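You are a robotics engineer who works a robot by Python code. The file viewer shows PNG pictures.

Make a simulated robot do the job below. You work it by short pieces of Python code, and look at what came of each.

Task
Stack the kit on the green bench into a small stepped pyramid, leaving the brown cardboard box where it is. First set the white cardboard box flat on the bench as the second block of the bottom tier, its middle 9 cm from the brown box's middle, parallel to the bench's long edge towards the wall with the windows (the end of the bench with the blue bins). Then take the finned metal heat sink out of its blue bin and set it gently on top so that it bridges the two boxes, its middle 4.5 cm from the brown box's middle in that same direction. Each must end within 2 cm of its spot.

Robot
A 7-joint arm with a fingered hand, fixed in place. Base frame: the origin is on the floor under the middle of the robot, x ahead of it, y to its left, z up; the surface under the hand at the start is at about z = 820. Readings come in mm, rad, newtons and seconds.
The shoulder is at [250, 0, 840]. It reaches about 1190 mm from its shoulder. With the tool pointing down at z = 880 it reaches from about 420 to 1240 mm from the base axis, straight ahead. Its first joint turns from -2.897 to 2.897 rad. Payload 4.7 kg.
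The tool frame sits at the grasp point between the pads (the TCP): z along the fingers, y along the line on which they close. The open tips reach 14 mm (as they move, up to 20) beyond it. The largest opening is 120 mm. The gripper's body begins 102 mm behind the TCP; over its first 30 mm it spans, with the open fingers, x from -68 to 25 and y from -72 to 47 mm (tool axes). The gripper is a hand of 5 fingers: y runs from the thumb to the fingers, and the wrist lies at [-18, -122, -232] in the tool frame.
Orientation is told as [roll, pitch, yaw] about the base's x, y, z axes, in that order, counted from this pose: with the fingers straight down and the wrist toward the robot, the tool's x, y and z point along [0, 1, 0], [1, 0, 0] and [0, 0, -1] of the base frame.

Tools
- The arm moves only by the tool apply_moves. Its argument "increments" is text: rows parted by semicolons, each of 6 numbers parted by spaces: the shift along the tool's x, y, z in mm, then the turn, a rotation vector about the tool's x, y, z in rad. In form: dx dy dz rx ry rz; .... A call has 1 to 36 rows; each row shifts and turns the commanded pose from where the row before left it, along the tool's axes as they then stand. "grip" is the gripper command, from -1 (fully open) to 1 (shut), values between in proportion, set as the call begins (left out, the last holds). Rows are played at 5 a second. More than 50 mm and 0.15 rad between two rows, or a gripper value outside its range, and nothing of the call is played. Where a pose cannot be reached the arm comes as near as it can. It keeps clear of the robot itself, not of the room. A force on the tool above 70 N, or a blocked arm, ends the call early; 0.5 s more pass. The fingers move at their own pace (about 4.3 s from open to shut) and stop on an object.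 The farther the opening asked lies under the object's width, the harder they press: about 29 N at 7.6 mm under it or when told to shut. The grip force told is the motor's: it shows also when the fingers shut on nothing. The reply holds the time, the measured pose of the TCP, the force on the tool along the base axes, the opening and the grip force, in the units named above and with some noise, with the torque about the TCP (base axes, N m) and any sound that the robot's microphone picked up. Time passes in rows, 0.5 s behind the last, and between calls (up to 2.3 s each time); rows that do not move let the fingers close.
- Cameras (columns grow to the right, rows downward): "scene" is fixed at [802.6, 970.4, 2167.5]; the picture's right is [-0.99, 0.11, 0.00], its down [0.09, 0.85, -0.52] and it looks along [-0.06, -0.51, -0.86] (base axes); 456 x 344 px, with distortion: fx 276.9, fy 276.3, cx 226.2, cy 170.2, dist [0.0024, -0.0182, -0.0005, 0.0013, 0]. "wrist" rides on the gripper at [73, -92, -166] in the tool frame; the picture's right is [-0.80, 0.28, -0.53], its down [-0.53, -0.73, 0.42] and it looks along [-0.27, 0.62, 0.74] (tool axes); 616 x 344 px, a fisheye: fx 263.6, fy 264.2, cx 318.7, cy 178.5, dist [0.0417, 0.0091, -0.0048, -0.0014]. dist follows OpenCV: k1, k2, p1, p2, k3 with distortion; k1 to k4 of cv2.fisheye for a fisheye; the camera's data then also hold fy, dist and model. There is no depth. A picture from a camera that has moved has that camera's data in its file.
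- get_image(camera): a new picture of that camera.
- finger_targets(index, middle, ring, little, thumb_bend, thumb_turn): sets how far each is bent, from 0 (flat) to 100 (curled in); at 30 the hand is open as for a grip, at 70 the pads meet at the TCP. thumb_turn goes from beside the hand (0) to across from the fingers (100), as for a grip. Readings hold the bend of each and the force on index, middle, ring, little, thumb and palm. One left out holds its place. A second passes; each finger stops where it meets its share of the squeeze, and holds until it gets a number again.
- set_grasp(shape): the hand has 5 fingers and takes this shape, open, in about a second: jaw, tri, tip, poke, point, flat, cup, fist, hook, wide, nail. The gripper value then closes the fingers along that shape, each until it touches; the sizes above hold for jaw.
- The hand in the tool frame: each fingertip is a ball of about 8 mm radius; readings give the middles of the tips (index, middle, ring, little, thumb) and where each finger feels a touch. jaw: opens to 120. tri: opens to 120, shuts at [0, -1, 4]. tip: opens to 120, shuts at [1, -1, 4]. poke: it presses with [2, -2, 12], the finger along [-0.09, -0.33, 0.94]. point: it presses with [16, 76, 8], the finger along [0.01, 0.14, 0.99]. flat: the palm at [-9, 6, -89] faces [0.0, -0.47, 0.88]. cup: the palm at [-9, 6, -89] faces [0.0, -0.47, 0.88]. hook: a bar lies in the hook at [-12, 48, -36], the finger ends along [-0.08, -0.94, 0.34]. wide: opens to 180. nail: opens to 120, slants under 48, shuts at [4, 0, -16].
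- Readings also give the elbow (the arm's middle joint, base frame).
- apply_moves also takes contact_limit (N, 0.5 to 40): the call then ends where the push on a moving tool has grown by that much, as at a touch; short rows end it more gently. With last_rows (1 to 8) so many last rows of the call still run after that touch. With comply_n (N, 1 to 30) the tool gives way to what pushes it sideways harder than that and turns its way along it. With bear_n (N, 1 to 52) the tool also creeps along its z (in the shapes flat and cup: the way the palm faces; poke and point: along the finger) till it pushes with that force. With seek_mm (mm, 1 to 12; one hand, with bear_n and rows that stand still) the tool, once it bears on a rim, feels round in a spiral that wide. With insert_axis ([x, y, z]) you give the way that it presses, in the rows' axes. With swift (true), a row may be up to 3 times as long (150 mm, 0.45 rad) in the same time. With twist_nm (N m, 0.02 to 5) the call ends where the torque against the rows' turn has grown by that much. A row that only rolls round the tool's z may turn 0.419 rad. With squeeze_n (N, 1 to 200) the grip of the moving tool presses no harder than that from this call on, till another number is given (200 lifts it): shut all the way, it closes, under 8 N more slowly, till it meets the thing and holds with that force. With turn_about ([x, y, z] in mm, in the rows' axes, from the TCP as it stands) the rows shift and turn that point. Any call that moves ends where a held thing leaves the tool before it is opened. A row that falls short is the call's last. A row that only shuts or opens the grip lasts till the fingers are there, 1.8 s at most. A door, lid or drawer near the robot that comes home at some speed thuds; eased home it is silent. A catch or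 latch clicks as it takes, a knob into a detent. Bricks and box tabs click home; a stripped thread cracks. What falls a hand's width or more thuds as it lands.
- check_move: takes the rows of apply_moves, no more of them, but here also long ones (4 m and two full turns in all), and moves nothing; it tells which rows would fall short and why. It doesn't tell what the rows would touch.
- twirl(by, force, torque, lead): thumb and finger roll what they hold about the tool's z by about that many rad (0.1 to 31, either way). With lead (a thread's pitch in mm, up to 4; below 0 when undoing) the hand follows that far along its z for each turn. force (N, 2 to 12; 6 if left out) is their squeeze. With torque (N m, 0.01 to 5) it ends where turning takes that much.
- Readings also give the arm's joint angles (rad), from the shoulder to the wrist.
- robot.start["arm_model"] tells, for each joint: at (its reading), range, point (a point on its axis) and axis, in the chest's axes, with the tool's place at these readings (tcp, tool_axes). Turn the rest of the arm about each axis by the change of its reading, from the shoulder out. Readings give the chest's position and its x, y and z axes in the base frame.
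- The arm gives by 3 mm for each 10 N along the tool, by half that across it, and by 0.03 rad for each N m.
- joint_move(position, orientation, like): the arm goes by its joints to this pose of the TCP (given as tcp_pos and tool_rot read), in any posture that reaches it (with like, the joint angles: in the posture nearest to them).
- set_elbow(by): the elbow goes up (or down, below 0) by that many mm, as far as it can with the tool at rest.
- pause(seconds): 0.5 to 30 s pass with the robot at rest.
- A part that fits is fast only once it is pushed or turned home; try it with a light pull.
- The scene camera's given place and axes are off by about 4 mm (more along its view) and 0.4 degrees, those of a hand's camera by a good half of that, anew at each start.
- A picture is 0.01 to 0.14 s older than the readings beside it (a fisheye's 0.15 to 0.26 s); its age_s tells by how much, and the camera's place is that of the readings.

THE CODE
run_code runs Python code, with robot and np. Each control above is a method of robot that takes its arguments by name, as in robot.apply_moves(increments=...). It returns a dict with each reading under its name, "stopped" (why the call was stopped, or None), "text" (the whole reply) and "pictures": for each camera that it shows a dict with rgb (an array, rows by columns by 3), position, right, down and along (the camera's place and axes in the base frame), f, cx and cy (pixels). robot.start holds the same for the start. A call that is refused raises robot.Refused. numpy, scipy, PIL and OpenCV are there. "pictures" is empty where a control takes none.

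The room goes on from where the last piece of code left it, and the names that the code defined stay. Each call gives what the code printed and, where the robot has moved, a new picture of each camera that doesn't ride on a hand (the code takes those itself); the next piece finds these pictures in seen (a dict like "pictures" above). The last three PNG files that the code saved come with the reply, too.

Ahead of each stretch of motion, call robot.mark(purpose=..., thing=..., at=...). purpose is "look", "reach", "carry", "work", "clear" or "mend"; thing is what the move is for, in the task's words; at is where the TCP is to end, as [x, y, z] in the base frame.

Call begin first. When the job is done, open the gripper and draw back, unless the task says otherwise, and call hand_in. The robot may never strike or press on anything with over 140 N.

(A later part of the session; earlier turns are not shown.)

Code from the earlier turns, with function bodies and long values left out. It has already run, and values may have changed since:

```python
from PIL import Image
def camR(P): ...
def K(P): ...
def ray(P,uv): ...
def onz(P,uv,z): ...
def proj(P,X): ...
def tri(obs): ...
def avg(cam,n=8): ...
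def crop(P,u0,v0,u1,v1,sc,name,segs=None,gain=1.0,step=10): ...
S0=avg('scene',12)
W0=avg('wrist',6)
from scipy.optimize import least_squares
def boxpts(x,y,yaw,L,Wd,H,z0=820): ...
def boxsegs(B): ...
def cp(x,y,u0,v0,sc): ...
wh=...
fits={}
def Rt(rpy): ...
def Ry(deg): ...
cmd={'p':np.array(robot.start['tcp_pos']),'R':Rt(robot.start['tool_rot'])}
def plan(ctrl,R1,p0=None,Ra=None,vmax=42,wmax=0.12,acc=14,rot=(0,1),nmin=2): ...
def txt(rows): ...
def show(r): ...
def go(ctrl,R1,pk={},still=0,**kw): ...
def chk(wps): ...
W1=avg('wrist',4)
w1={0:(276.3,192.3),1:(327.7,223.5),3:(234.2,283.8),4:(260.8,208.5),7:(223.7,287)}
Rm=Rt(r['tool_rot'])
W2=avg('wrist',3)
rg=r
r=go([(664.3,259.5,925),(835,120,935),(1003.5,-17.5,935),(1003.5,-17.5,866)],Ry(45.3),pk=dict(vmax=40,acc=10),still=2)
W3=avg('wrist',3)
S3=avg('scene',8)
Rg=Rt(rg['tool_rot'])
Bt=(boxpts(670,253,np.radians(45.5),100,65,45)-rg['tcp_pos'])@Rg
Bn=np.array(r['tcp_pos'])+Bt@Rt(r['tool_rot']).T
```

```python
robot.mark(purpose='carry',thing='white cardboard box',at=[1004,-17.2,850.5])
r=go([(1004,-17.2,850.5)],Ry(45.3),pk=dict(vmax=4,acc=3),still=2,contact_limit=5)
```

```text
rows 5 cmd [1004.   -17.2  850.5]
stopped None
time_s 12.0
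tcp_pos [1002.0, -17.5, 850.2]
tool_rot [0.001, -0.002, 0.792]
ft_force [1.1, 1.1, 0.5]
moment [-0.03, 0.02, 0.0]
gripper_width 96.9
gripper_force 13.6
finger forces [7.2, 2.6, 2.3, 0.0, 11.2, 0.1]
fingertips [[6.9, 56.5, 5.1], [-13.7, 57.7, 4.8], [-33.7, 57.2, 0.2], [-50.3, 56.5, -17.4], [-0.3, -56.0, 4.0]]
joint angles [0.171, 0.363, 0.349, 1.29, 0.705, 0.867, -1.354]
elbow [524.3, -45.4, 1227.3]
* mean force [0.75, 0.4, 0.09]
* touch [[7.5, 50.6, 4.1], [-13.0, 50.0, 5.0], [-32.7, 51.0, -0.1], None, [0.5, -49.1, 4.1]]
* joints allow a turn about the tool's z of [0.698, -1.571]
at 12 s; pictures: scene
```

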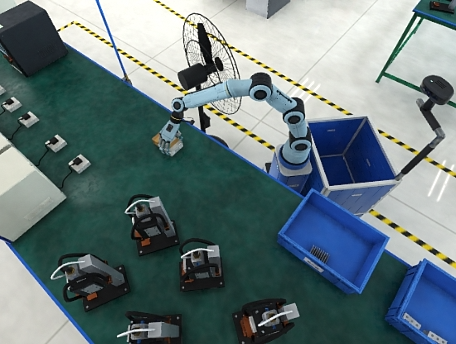

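```python
robot.mark(purpose='clear',thing='white cardboard box',at=[1004,-17,920])
r=robot.apply_moves(increments=txt([np.zeros(6)]),grip=-1);print(r['gripper_width'],r['finger forces'],r['time_s'])
if r['gripper_width']>114:
    ctrl=[(1004,-17.2,905),(1004,-17.2,960),(700,315,1030),(346,700,1040),(346,700,935)]
    rows,Ps,Rs=plan(ctrl,Ry(-41.3),vmax=45,acc=12,rot=(.1,.9));print(Ps)
    t=robot.check_move(increments=txt(rows))['text'];print(t)
    if t.startswith('every row'):
        robot.mark(purpose='reach',thing='finned metal heat sink',at=[346,700,846])
        r=go(ctrl,Ry(-41.3),pk=dict(vmax=45,acc=12,rot=(.1,.9)))
        W4=avg('wrist',3);W4=avg('wrist',4);S4=avg('scene',8)
        crop(W4,0,0,616,344,2,'w.png',segs=boxsegs(boxpts(340.5,694,np.radians(-41.3),80,61,33,824)),step=50)
        crop(W4,215,185,345,320,8,'c.png',gain=1.4)
        crop(S4,142,118,192,168,16,'a.png')
```

```text
118.5 [0.1, 0.1, 0.0, 0.0, 0.0, 0.0] 14.0
[[1004.    -17.2   850.5 ]
 [1004.    -17.2   858.61]
 [1004.    -17.2   878.29]
 [1004.    -17.2   909.56]
 [ 995.08   -7.45  946.27]
 [ 967.6    22.57  961.21]
 [ 939.15   53.67  971.63]
 [ 910.42   85.06  980.27]
 [ 881.56  116.6   987.9 ]
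 [ 852.62  148.22  994.86]
 [ 823.62  179.91 1001.23]
 [ 794.55  211.65 1006.99]
 [ 765.42  243.44 1012.16]
 [ 736.24  275.27 1016.77]
 [ 707.02  307.13 1020.83]
 [ 677.76  339.03 1024.37]
 [ 648.47  370.94 1027.39]
 [ 619.15  402.87 1029.93]
 [ 589.8   434.82 1031.99]
 [ 560.44  466.77 1033.59]
 [ 531.06  498.73 1034.76]
 [ 501.67  530.69 1035.2 ]
 [ 472.3   562.64 1033.9 ]
 [ 443.02  594.49 1030.18]
 [ 414.05  625.99 1022.92]
 [ 386.03  656.46 1009.99]
 [ 361.51  683.13  987.53]
 [ 349.44  696.26  962.15]
 [ 346.27  699.7   943.09]
 [ 346.    700.    935.  ]]
every row is in reach
fingertips at the last pose, as now bent (base frame): [[401.0, 661.0, 930.0], [388.0, 646.0, 929.0], [375.0, 630.0, 934.0], [362.0, 618.0, 956.0], [293.0, 746.0, 931.0]]
rows 29 cmd [346. 700. 935.]
stopped None
time_s 20.4
tcp_pos [345.3, 701.5, 932.6]
tool_rot [0.002, -0.001, -0.721]
ft_force [1.5, -0.4, -0.5]
moment [0.01, -0.01, 0.01]
gripper_width 118.5
gripper_force 0.0
finger forces [0.1, 0.1, 0.1, 0.0, 0.0, 0.0]
fingertips [[7.1, 68.1, 4.6], [-13.0, 68.4, 4.6], [-33.3, 69.0, 0.0], [-50.9, 66.7, -21.2], [0.3, -69.5, 2.9]]
joint angles [-1.583, 0.578, 0.197, 0.944, -0.487, 1.854, 2.271]
elbow [245.3, 334.4, 1188.6]
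* joints allow a turn about the tool's z of [0.175, -4.538]
at 20 s; pictures: scene, w.png, c.png, a.png
```

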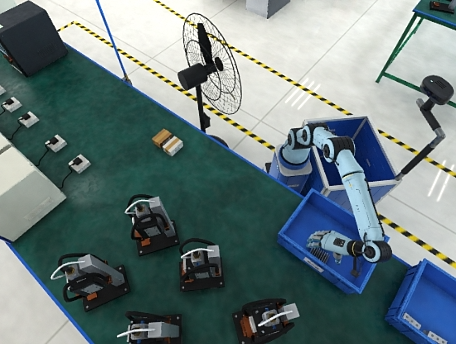

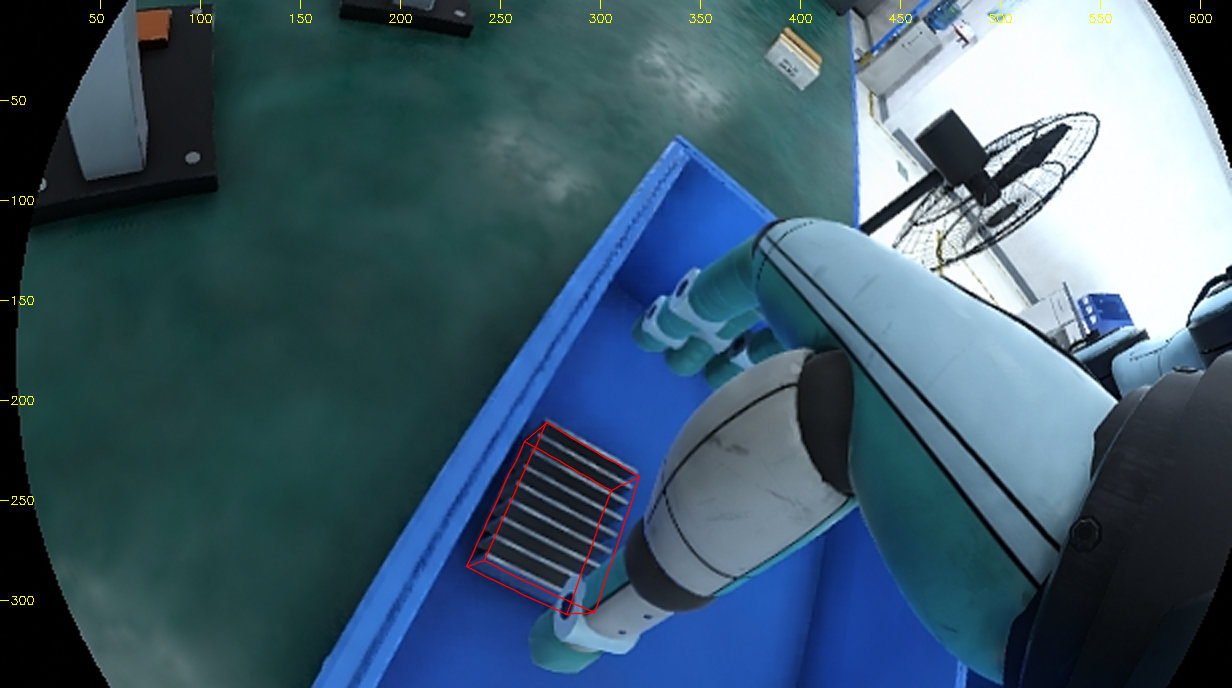

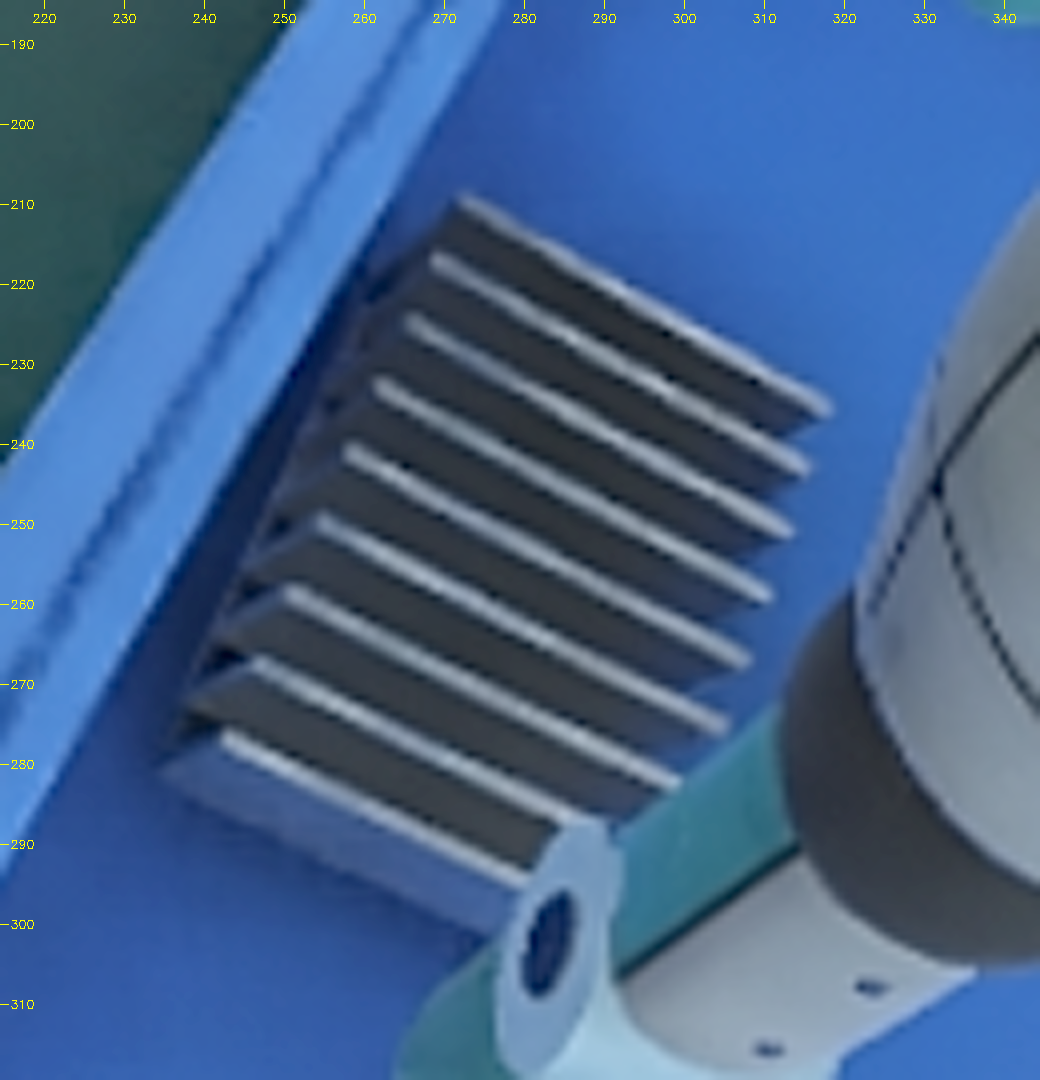

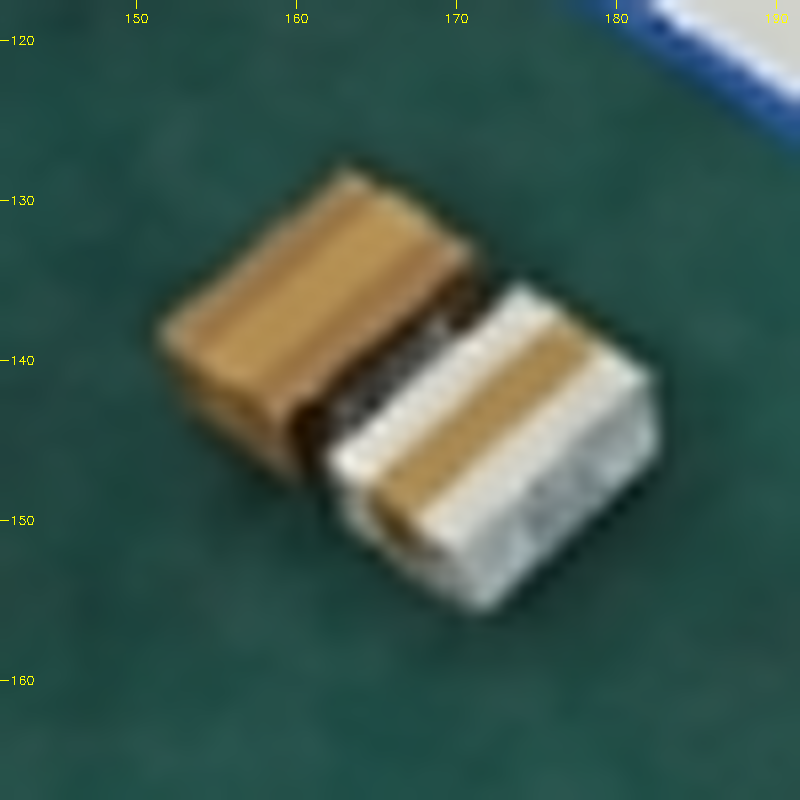

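```python
wh2={0:cp(460,545,142,118,16),1:cp(322,457,142,118,16),2:cp(522,281,142,118,16),3:cp(657,375,142,118,16),4:cp(483,617,142,118,16),5:cp(345,525,142,118,16),7:cp(665,453,142,118,16)}
f=least_squares(lambda p:(proj(S4,boxpts(*p)[list(wh2)])-np.array(list(wh2.values()))).ravel(),fits['br']);fits['wh2']=f.x
d=f.x[:2]-fits['br'][:2];print(f.x,np.degrees(f.x[2]),d,np.linalg.norm(d),np.degrees(np.arctan2(d[1],d[0])))
h4={0:(272.3,208.5),1:(318.7,235),3:(241.8,277.6),7:(234,281)}
h0={0:(127.3,184.7),1:(137.7,230),2:(75.5,247.2),3:(67.1,198.7),5:(138.8,236.3)}
def res(p): return np.r_[(proj(W4,boxpts(*p)[list(h4)])-np.array(list(h4.values()))).ravel(),(proj(W0,boxpts(*p)[list(h0)])-np.array(list(h0.values()))).ravel()]
f=least_squares(res,[340,694,-.72,80,60,33,824]);hs=f.x;print(hs,np.degrees(hs[2]),f.fun)
for k in(0,1,3):print(tri([(W4,h4[k]),(W0,h0[k])]))
print('rim',tri([(W0,(252,116)),(W4,(339,67.5))]))
q=onz(W4,[(277,185),(215,295),(344,80)],945);print((q-cmd['p'])@cmd['R'])
print(W4['position'], cmd['p']+cmd['R']@[73,-92,-166])
```

```text
[1012.72  -26.22    0.78  100.3    68.64   45.46] 44.92077970159016 [-63.79  64.63] 90.80938444861722 134.62714751949207
[341.68 693.92  -0.72  80.06  61.25  29.52 828.54] -41.11329951782588 [ 0.49  0.83  0.83  1.58 -0.25  0.93 -0.38  0.45 -0.01 -0.52  0.47 -0.51
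  0.78 -0.69  0.91 -0.78  0.99 -1.  ]
(array([392.45, 690.59, 857.14]), [np.float64(0.7345412209055093), np.float64(0.7345412209053941)])
(array([352.35, 644.74, 857.49]), [np.float64(1.3800556362523253), np.float64(1.3800556362524603)])
(array([331.25, 743.2 , 858.78]), [np.float64(1.1594826013914004), np.float64(1.1594826013913349)])
rim (array([528.95, 599.11, 944.5 ]), [np.float64(0.5917218327705269), np.float64(0.5917218327705133)])
[[ 46.46  11.13 -10.  ]
 [ 51.58 -74.4  -10.  ]
 [ 32.93 186.28 -10.  ]]
[ 325.2  817.2 1099.3] [ 325.06  815.56 1101.  ]
at 20 s; pictures: none, as the robot has not moved
```

```python
robot.mark(purpose='reach',thing='finned metal heat sink',at=[347.2,698.8,851])
r=go([(347.2,698.8,900),(347.2,698.8,851)],Ry(-41.1),pk=dict(vmax=22,acc=8),grip=-0.7)
if not r['stopped'] and np.linalg.norm(r['ft_force'])<3:
    r=robot.apply_moves(increments=txt([np.zeros(6)]*3),grip=-0.12,squeeze_n=14);print(r['text'])
W5=avg('wrist',2);W5=avg('wrist',3)
crop(W5,0,0,616,344,2,'w.png',segs=boxsegs(boxpts(*hs)),step=50)
```

```text
rows 7 cmd [347.2 698.8 851. ]
stopped None
time_s 22.3
tcp_pos [346.8, 699.9, 850.2]
tool_rot [0.0, -0.001, -0.721]
ft_force [-0.1, -0.9, -0.3]
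moment [-0.05, 0.0, -0.02]
gripper_width 102.7
gripper_force 0.1
finger forces [0.0, 0.0, 0.0, 0.1, 0.0, 0.0]
fingertips [[7.4, 59.5, 5.1], [-13.3, 59.1, 4.8], [-32.7, 61.3, -0.3], [-51.0, 60.0, -18.8], [-0.1, -60.0, 3.7]]
joint angles [-1.581, 0.567, 0.283, 1.033, -0.471, 1.71, 2.346]
elbow [248.7, 340.0, 1175.5]
* joints allow a turn about the tool's z of [0.698, -1.92]
time_s: 24.5
tcp_pos: [346.8, 700.1, 849.9]
tool_rot: [0.002, -0.001, -0.721]
ft_force: [0.7, 0.3, 0.2]
mean force: [-0.01, 0.17, 0.0]
moment: [0.01, -0.03, 0.0]
gripper_width: 67.4
gripper_force: 0.1
shape: jaw
bend: [48.0, 47.0, 47.0, 48.0, 48.0, 100.0]
finger forces: [0.0, 0.0, 0.1, 0.0, 0.0, 0.0]
fingertips: [[6.6, 41.2, 5.4], [-13.1, 42.8, 5.0], [-32.5, 42.6, -0.2], [-48.9, 39.8, -13.2], [0.4, -42.7, 4.4]]
joint angles: [-1.581, 0.567, 0.283, 1.033, -0.471, 1.709, 2.346]
elbow: [248.7, 340.0, 1175.5]
joints allow a turn about the tool's z of: [0.698, -1.92]
chest position: [249.7, 1.5, 840.2]
chest axes: [[1.0, 0.0, -0.0001], [0.0, 1.0, -0.0002], [0.0001, 0.0002, 1.0]]
at 25 s; pictures: scene, w.png
```

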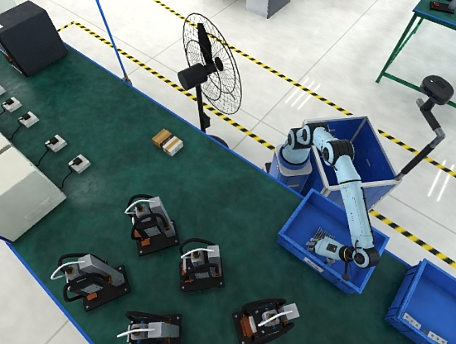

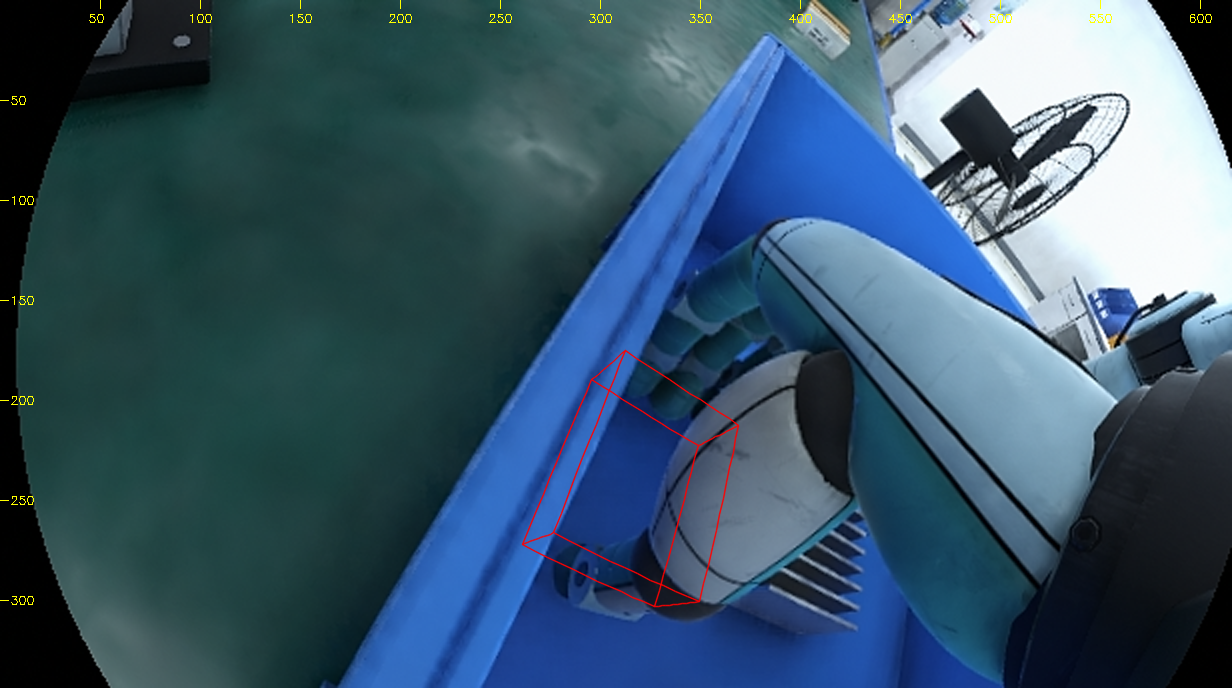

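```python
W6=avg('wrist',5);S6=avg('scene',8)
crop(W6,345,235,455,330,10,'c.png',gain=1.5)
crop(S6,270,190,400,300,8,'b.png',gain=1.3)
print(np.abs(W6['rgb'].astype(float)-W5['rgb'])[235:330,345:455].mean())
```

```text
0.6018500797448166
at 25 s; pictures: c.png, b.png
```

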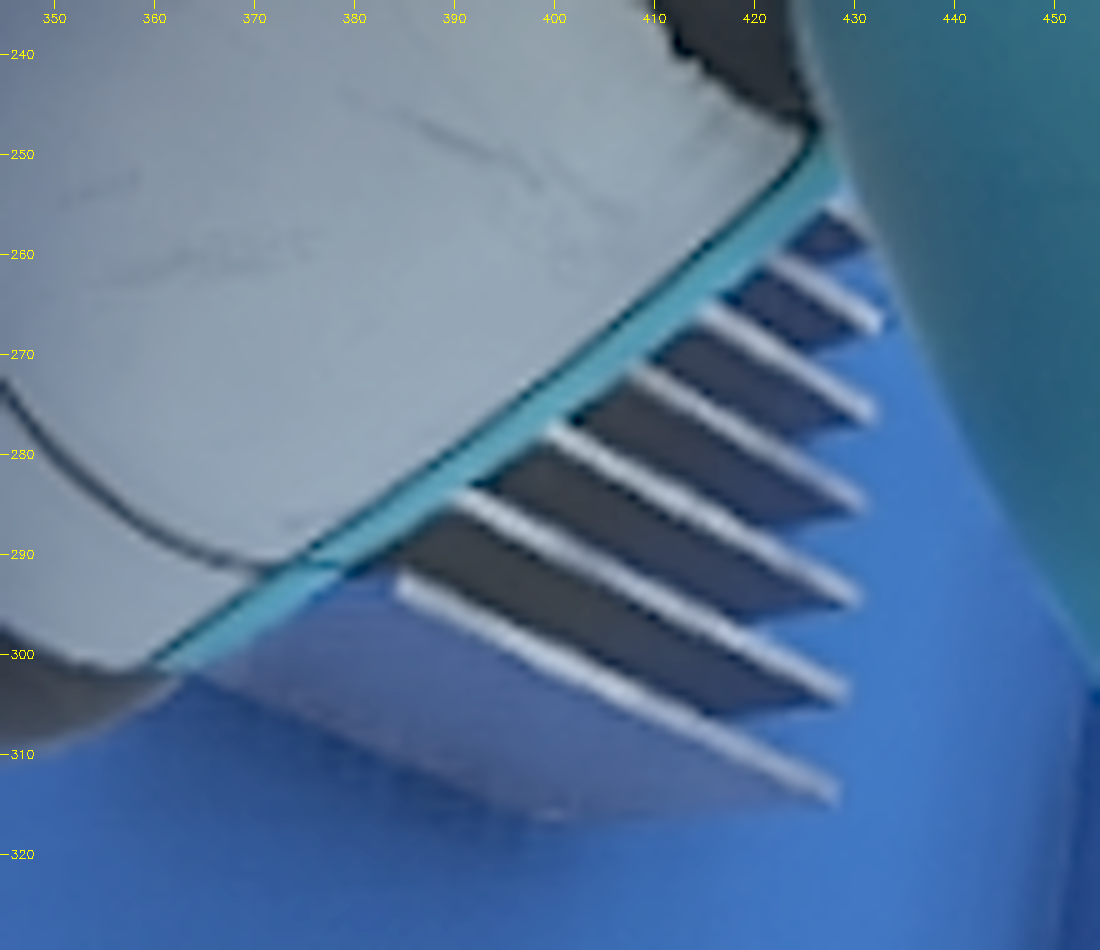

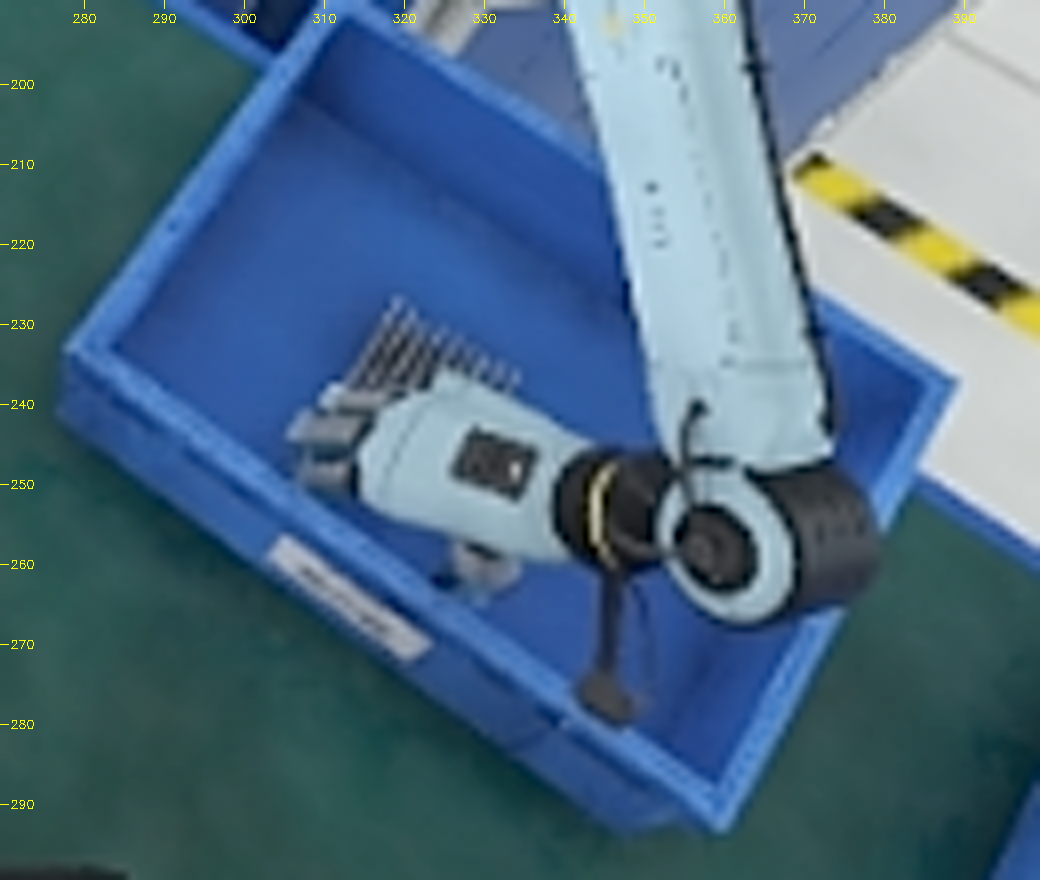

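```python
h6={3:(384,293.8),2:(428.5,315),6:(399.5,316.8)}
tips=[(429.4,304),(430.6,295),(431.4,285.3),(432.2,276.2),(433,267.3)]
def hsp(p): return boxpts(p[0],p[1],p[2],80,60.5,p[3],p[4]-p[3])
def res(p):
    B=hsp(p);T=np.array([B[2]+(B[1]-B[2])*(1+9.75*(i+1))/80 for i in range(5)])
    return np.r_[(proj(W6,B[list(h6)])-np.array(list(h6.values()))).ravel(),(proj(W6,T)-tips).ravel(),(p[4]-858)*.5]
f=least_squares(res,[300,620,-.72,30,858]);hs2=f.x;print(hs2,np.degrees(hs2[2]),f.fun)
print('in tool',(hsp(hs2)-r['tcp_pos'])@Rt(r['tool_rot']))
old=onz(S0,[(312.9,244.3),(328.9,253.6)],858);new=onz(S6,[(319.2,226.6),(334.3,235.8)],858);print(new-old, hs[:2]+(new-old).mean(0)[:2])
```

```text
[291.65 612.3   -0.74  36.19 858.27] -42.43733312320659 [ 0.32  0.   -0.36 -0.22  0.06  0.77  0.03 -0.   -0.13 -0.53 -0.   -0.09
  0.02 -0.   -0.06  0.16  0.13]
in tool [[ -72.88   57.13   -8.45]
 [-133.37   55.94   -8.58]
 [-131.8   -24.05   -8.65]
 [ -71.31  -22.86   -8.53]
 [ -72.95   57.09   27.73]
 [-133.44   55.9    27.61]
 [-131.87  -24.08   27.53]
 [ -71.38  -22.89   27.66]]
[[-54.21 -82.38   0.  ]
 [-51.17 -80.18   0.  ]] [288.99 612.64]
at 25 s; pictures: none, as the robot has not moved
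```

```python
robot.mark(purpose='mend',thing='finned metal heat sink',at=[297,617.2,851])
r=go([(347.2,698.8,890),(315,646,898),(297,617.2,886)],Ry(-42.3),pk=dict(vmax=26,acc=10),grip=-0.78)
W7=avg('wrist',3);W7=avg('wrist',3)
crop(W7,0,0,616,344,2,'w.png',segs=boxsegs(hsp(hs2)),step=50)
crop(W7,230,165,360,300,8,'c.png',gain=1.5)
```

```text
rows 7 cmd [297.  617.2 886. ]
stopped None
time_s 26.5
tcp_pos [296.0, 617.9, 884.4]
tool_rot [-0.001, -0.004, -0.736]
ft_force [-0.1, -0.2, 0.8]
moment [0.02, -0.02, -0.01]
gripper_width 108.2
gripper_force 0.0
finger forces [0.2, 0.1, 0.1, 0.0, 0.0, 0.0]
fingertips [[7.0, 62.2, 4.6], [-12.6, 61.4, 4.6], [-32.9, 63.3, 0.2], [-49.7, 58.1, -18.1], [0.2, -63.1, 3.8]]
joint angles [-1.655, 0.374, 0.279, 1.29, -0.429, 1.695, 2.447]
elbow [226.0, 270.8, 1236.2]
* joints allow a turn about the tool's z of [0.698, -1.92]
at 26 s; pictures: scene, w.png, c.png
```

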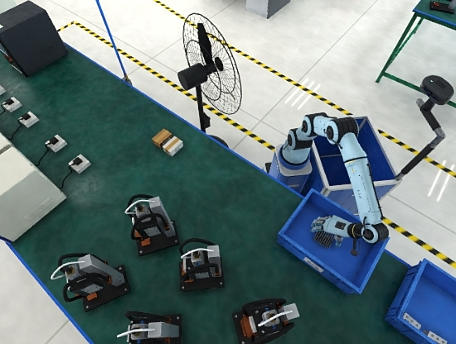

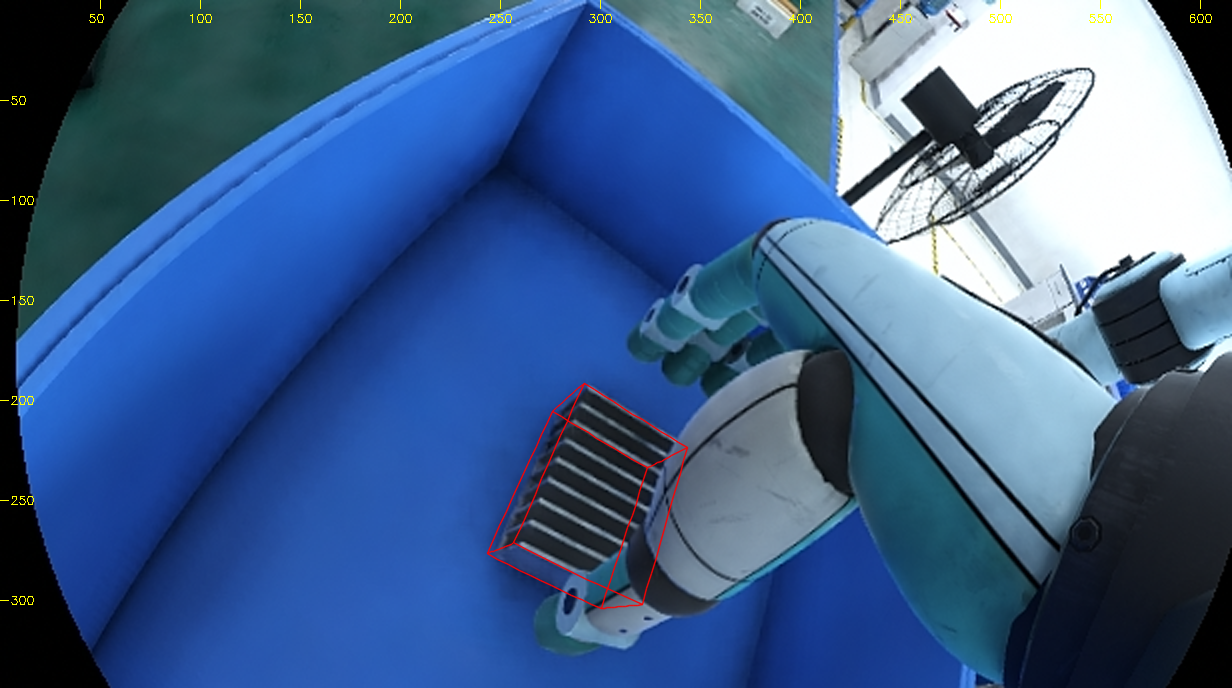

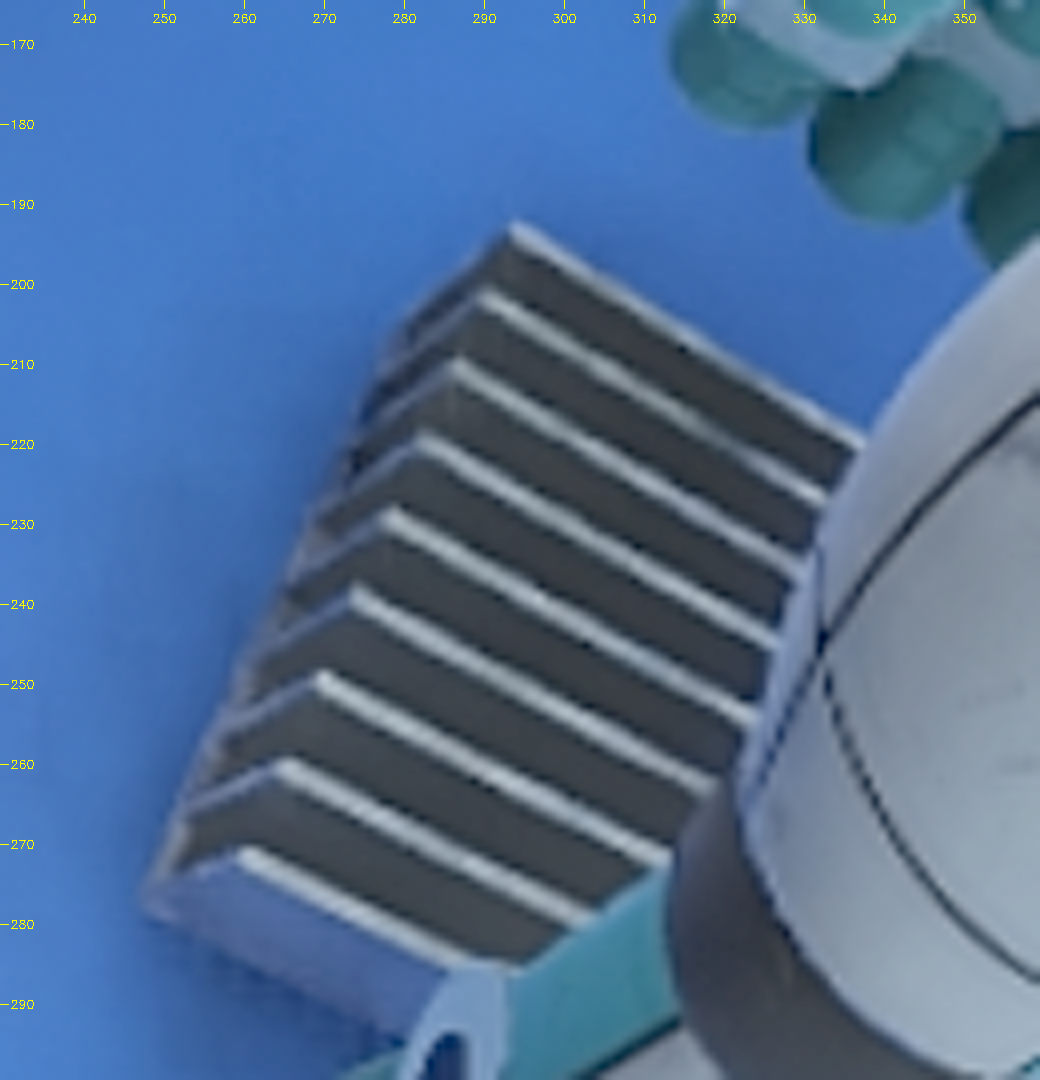

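```python
h7={0:(293.6,191.8),3:(258.7,271.8),7:(247,277.8)}
f=least_squares(lambda p:(proj(W7,hsp([*p,858])[list(h7)])-np.array(list(h7.values()))).ravel(),hs2[:4]);hs3=np.r_[f.x,858];print(hs3,np.degrees(hs3[2]),f.fun)
tg=np.r_[hs3[:2],851]+Ry(-42)@[7,0,0]+[.4,-.8,0]
robot.mark(purpose='reach',thing='finned metal heat sink',at=[float(x) for x in tg])
r=go([tg],Ry(-42),pk=dict(vmax=16,acc=8))
Wc=avg('wrist',1);Wc=avg('wrist',2)
B=hsp(hs3);pp=proj(Wc,[B[3]+(B[0]-B[3])*a+(B[2]-B[3])*b for a in np.linspace(.15,.9,12) for b in(.1,.2,.3)]).round().astype(int)
c=Wc['rgb'][pp[:,1],pp[:,0]].astype(float);blue=((c[:,2]-c[:,0])>50).mean();print('blue share',blue)
if not r['stopped'] and np.linalg.norm(r['ft_force'])<3 and blue<.3:
    r=robot.apply_moves(increments=txt([np.zeros(6)]*3),grip=-0.12,squeeze_n=14);print(r['text'])
W8=avg('wrist',2);W8=avg('wrist',3)
crop(W8,0,0,616,344,2,'w.png',segs=boxsegs(B),step=50)
```

```text
[290.42 610.44  -0.74  32.35 858.  ] -42.13907258082372 [-0.27  0.44  0.46  0.43 -0.32 -0.86]
rows 4 cmd [295.51 614.84 851.  ]
stopped None
time_s 27.7
tcp_pos [295.4, 615.7, 850.6]
tool_rot [-0.003, -0.004, -0.736]
ft_force [-0.5, 1.6, 0.2]
moment [-0.01, -0.01, 0.02]
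gripper_width 108.2
gripper_force 0.0
finger forces [0.0, 0.0, 0.0, 0.1, 0.1, 0.0]
fingertips [[7.0, 62.2, 4.6], [-12.6, 61.4, 4.6], [-32.9, 63.3, 0.2], [-49.7, 58.1, -18.1], [0.2, -63.1, 3.8]]
joint angles [-1.656, 0.377, 0.312, 1.319, -0.424, 1.634, 2.475]
elbow [227.4, 279.8, 1228.0]
* joints allow a turn about the tool's z of [0.698, -1.92]
blue share 0.0
time_s: 29.5
tcp_pos: [295.5, 615.6, 850.4]
tool_rot: [-0.003, -0.004, -0.736]
ft_force: [0.6, -0.3, -0.5]
mean force: [-0.19, 0.09, -0.08]
moment: [-0.01, 0.01, 0.03]
gripper_width: 75.2
gripper_force: 13.9
shape: jaw
bend: [46.0, 45.0, 46.0, 50.0, 44.0, 99.0]
finger forces: [7.5, 4.2, 1.5, 0.0, 12.8, 0.1]
fingertips: [[7.1, 45.1, 5.6], [-13.4, 45.0, 5.3], [-33.4, 45.3, 1.2], [-50.1, 42.6, -14.5], [0.9, -48.6, 4.0]]
touch: [[7.2, 39.4, 5.4], [-12.8, 38.5, 4.3], [-33.0, 39.2, 0.1], -, [1.1, -41.9, 3.9]]
joint angles: [-1.656, 0.377, 0.312, 1.321, -0.424, 1.634, 2.475]
elbow: [227.4, 279.8, 1228.0]
joints allow a turn about the tool's z of: [0.698, -1.92]
chest position: [249.7, 1.5, 840.2]
chest axes: [[1.0, 0.0, -0.0001], [0.0, 1.0, -0.0002], [0.0001, 0.0002, 1.0]]
at 30 s; pictures: scene, w.png
```

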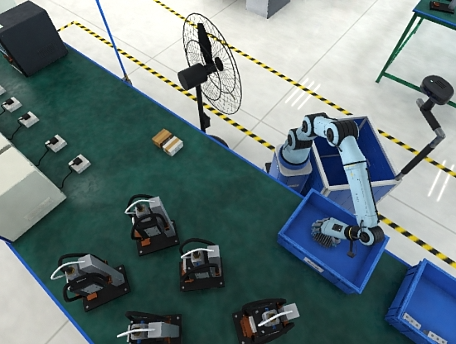

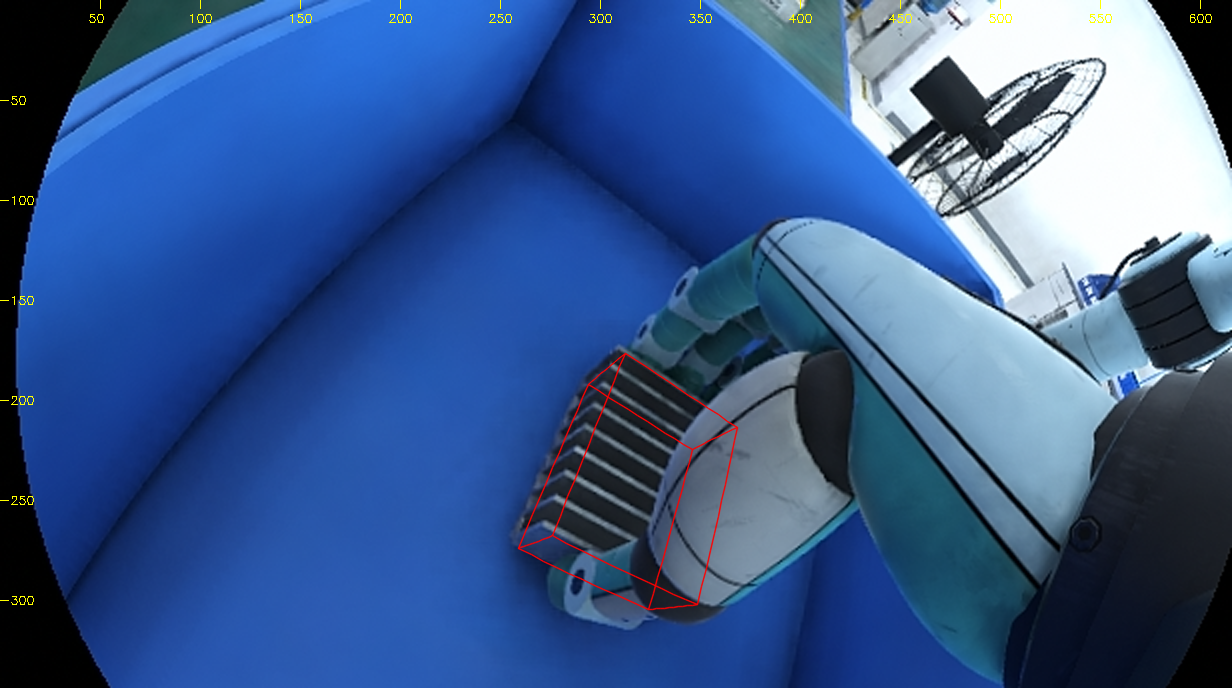

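```python
rg2=r
ctrl=[(295.5,614.8,960),(295.5,614.8,1035),(670,280,1025),(1045.3,-53,985),(1045.3,-53,909)]
pk=dict(vmax=42,acc=9,rot=(.2,.9))
rows,Ps,Rs=plan(ctrl,Ry(-45),**pk);print(np.c_[np.linalg.norm(Ps[:12,:2]-Ps[0,:2],axis=1),Ps[:12,2]],len(rows))
t=robot.check_move(increments=txt(rows))['text'];print(t)
if t.startswith('every row'):
    robot.mark(purpose='carry',thing='finned metal heat sink',at=[1045,-53,890])
    r=go(ctrl,Ry(-45),pk=pk,still=2)
    W9=avg('wrist',2);W9=avg('wrist',4);S9=avg('scene',8)
    Ht=(hsp(hs3)-rg2['tcp_pos'])@Rt(rg2['tool_rot'])+[3.5,0,0]
    Hn=np.array(r['tcp_pos'])+Ht@Rt(r['tool_rot']).T;print(Ht.mean(0),Hn.mean(0))
    sg=boxsegs(Hn)+boxsegs(boxpts(1073,-87.7,np.radians(45.5),100,65,45))+boxsegs(boxpts(1008.6,-24.7,np.radians(45.2),100,65,45))
    crop(W9,200,130,440,344,5,'w.png',segs=sg,step=20);crop(W9,200,130,440,344,5,'c.png',step=20)
    crop(S9,140,105,210,175,10,'a.png')
```

```text
[[   0.    851.  ]
 [   0.    857.23]
 [   0.01  872.37]
 [   0.02  896.42]
 [   0.03  929.37]
 [   0.04  970.92]
 [   7.95 1009.48]
 [  47.29 1022.04]
 [  88.53 1027.05]
 [ 130.02 1029.46]
 [ 171.56 1030.46]
 [ 213.12 1030.52]] 33
every row is in reach
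fingertips at the last pose, as now bent (base frame): [[1080.0, -80.0, 902.0], [1066.0, -95.0, 902.0], [1052.0, -109.0, 906.0], [1038.0, -119.0, 921.0], [1010.0, -19.0, 903.0]]
rows 33 cmd [1045.3  -53.   909. ]
stopped None
time_s 36.6
tcp_pos [1043.4, -53.0, 906.4]
tool_rot [-0.002, 0.005, -0.789]
ft_force [0.3, 0.1, -2.0]
moment [0.02, 0.02, -0.01]
gripper_width 73.2
gripper_force 13.9
finger forces [7.0, 4.3, 1.7, 0.1, 12.8, 0.0]
fingertips [[7.1, 45.1, 5.6], [-13.4, 45.0, 5.3], [-31.6, 45.4, 0.0], [-50.1, 42.6, -14.5], [0.5, -48.1, 4.2]]
joint angles [-0.031, 0.374, 0.283, 1.23, -0.607, 0.881, 1.124]
elbow [520.4, 6.1, 1234.0]
* mean force [0.33, 0.13, -1.96]
* touch [[7.2, 39.4, 4.5], [-13.2, 38.8, 4.1], [-32.3, 37.9, 0.2], None, [0.0, -40.7, 4.4]]
* joints allow a turn about the tool's z of [1.396, -2.618]
[-3.71 -0.33  8.6 ] [1040.49  -55.36  897.81]
at 37 s; pictures: scene, w.png, c.png, a.png
```

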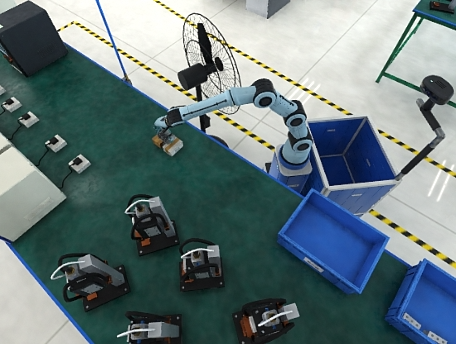

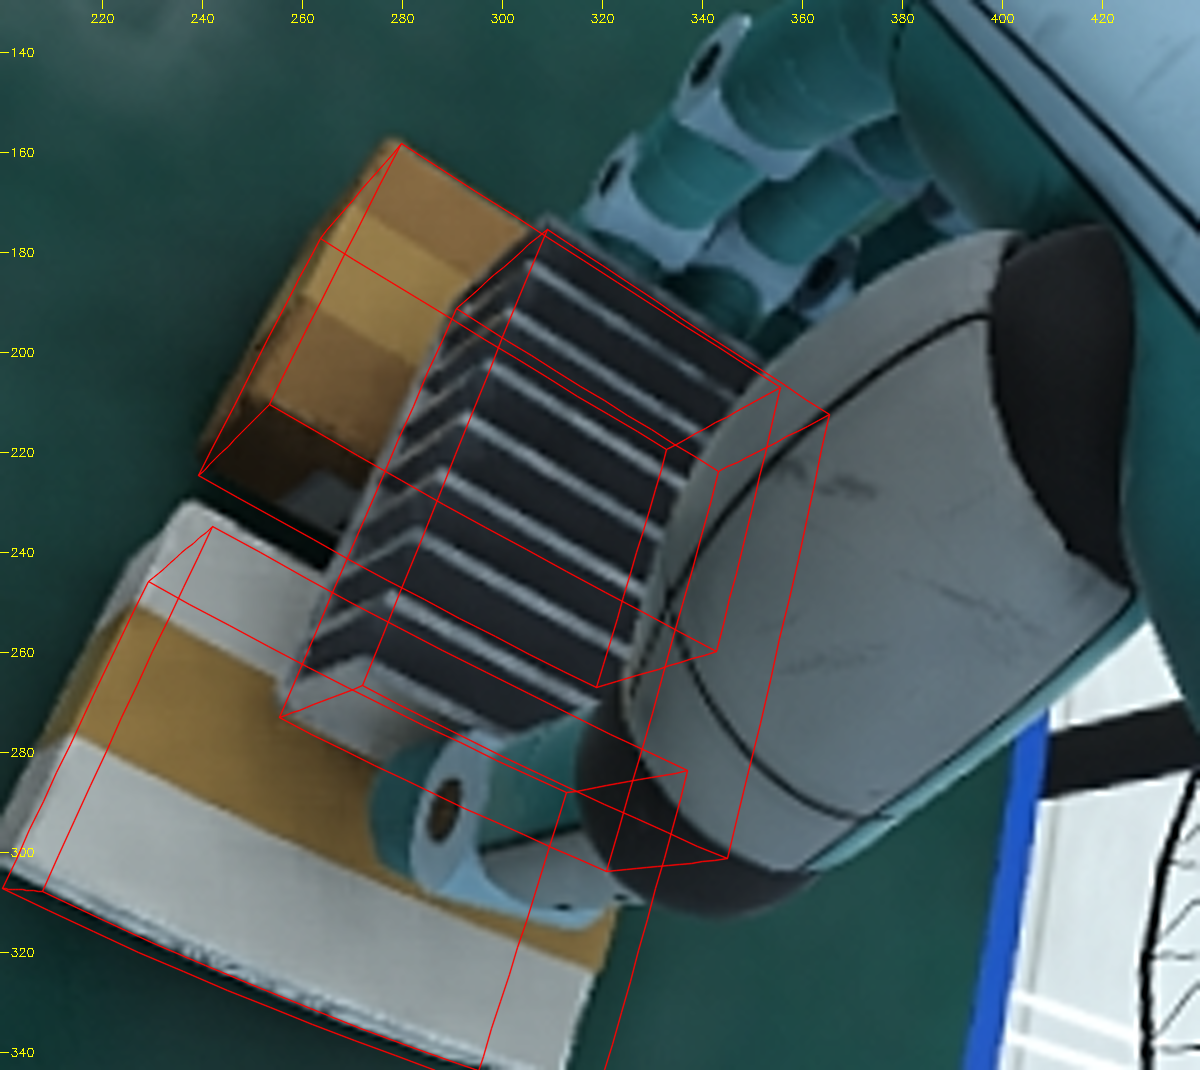

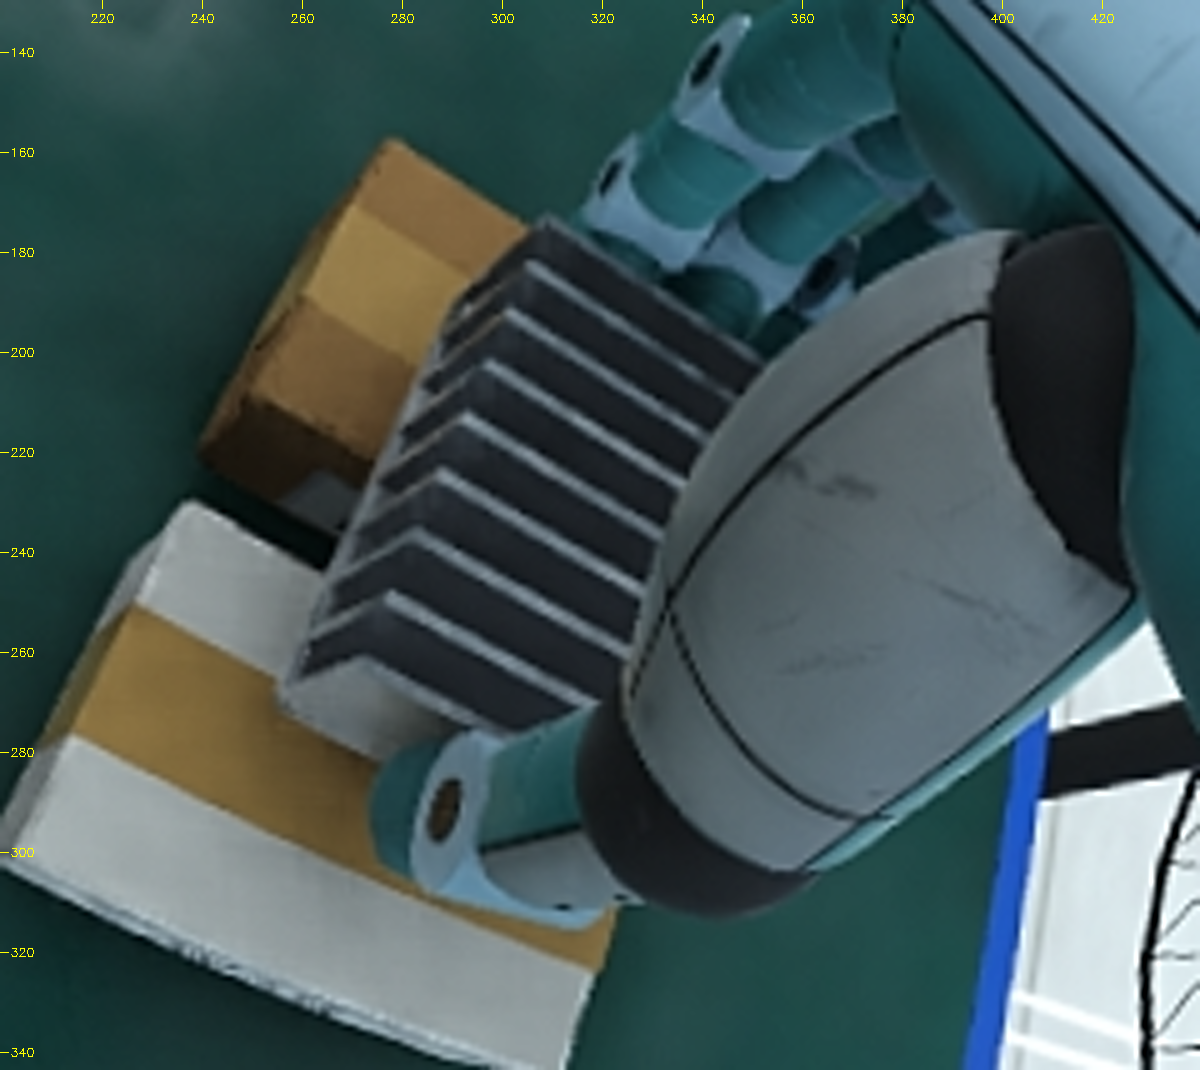

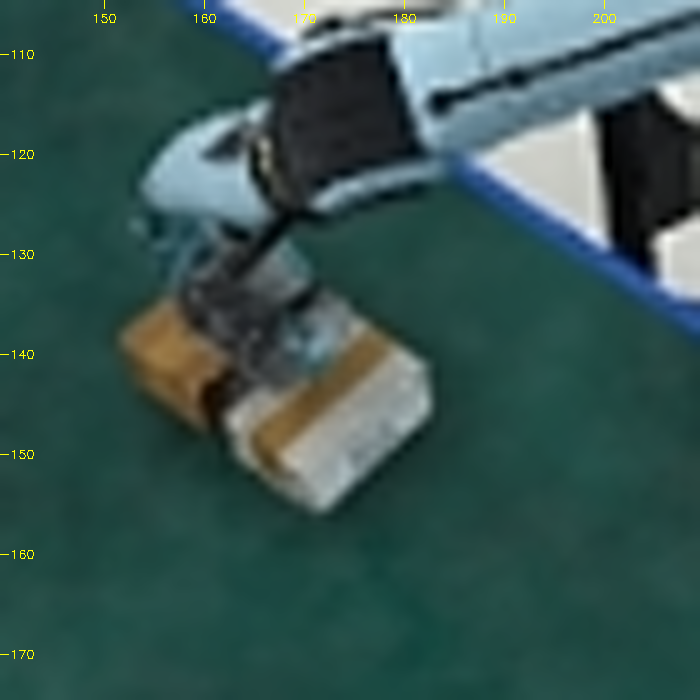

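```python
robot.mark(purpose='carry',thing='finned metal heat sink',at=[1046.5,-51.8,889.5])
r=go([(1046.5,-51.8,900),(1046.5,-51.8,888.5)],Ry(-45),pk=dict(vmax=3,acc=2),still=2,contact_limit=3)
print(r['text'])
W10=avg('wrist',2);W10=avg('wrist',3);crop(W10,200,110,440,344,4,'c.png',step=20)
```

```text
rows 8 cmd [1044.2  -52.5  890.6]
stopped stopped in row 10: the force on the tool changed by as much as was asked; the commanded pose now lies on the row's line, as far along as the tool got
time_s 39.0
tcp_pos [1044.2, -52.5, 890.6]
tool_rot [-0.002, 0.003, -0.789]
ft_force [-0.2, -0.1, -0.2]
moment [-0.05, 0.01, 0.0]
gripper_width 73.2
gripper_force 14.4
finger forces [6.9, 4.3, 1.6, 0.0, 13.0, 0.0]
fingertips [[8.0, 45.5, 4.2], [-13.1, 45.5, 3.9], [-31.6, 45.4, 0.0], [-50.1, 42.6, -14.5], [0.5, -48.1, 4.2]]
joint angles [-0.033, 0.377, 0.3, 1.243, -0.627, 0.855, 1.152]
elbow [526.7, 9.3, 1232.0]
* mean force [-0.81, -0.29, 2.35]
* touch [[8.4, 39.0, 3.8], [-12.7, 38.0, 4.1], [-32.8, 38.3, -0.7], None, [0.3, -40.4, 4.3]]
* joints allow a turn about the tool's z of [1.396, -2.793]
* stopped in row 10 the force on the tool changed by as much as was asked; the commanded pose now lies on the row's line, as far along as the tool got
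time_s: 39.0
tcp_pos: [1044.2, -52.5, 890.6]
tool_rot: [-0.002, 0.003, -0.789]
ft_force: [-0.2, -0.1, -0.2]
mean force: [-0.81, -0.29, 2.35]
moment: [-0.05, 0.01, 0.0]
gripper_width: 73.2
gripper_force: 14.4
shape: jaw
bend: [46.0, 46.0, 46.0, 50.0, 45.0, 99.0]
finger forces: [6.9, 4.3, 1.6, 0.0, 13.0, 0.0]
fingertips: [[8.0, 45.5, 4.2], [-13.1, 45.5, 3.9], [-31.6, 45.4, 0.0], [-50.1, 42.6, -14.5], [0.5, -48.1, 4.2]]
touch: [[8.4, 39.0, 3.8], [-12.7, 38.0, 4.1], [-32.8, 38.3, -0.7], -, [0.3, -40.4, 4.3]]
joint angles: [-0.033, 0.377, 0.3, 1.243, -0.627, 0.855, 1.152]
elbow: [526.7, 9.3, 1232.0]
joints allow a turn about the tool's z of: [1.396, -2.793]
chest position: [249.7, 1.3, 840.2]
chest axes: [[1.0, 0.0, -0.0001], [0.0, 1.0, 0.0], [0.0001, 0.0, 1.0]]
stopped in row 10: the force on the tool changed by as much as was asked; the commanded pose now lies on the row's line, as far along as the tool got
at 39 s; pictures: scene, c.png
```

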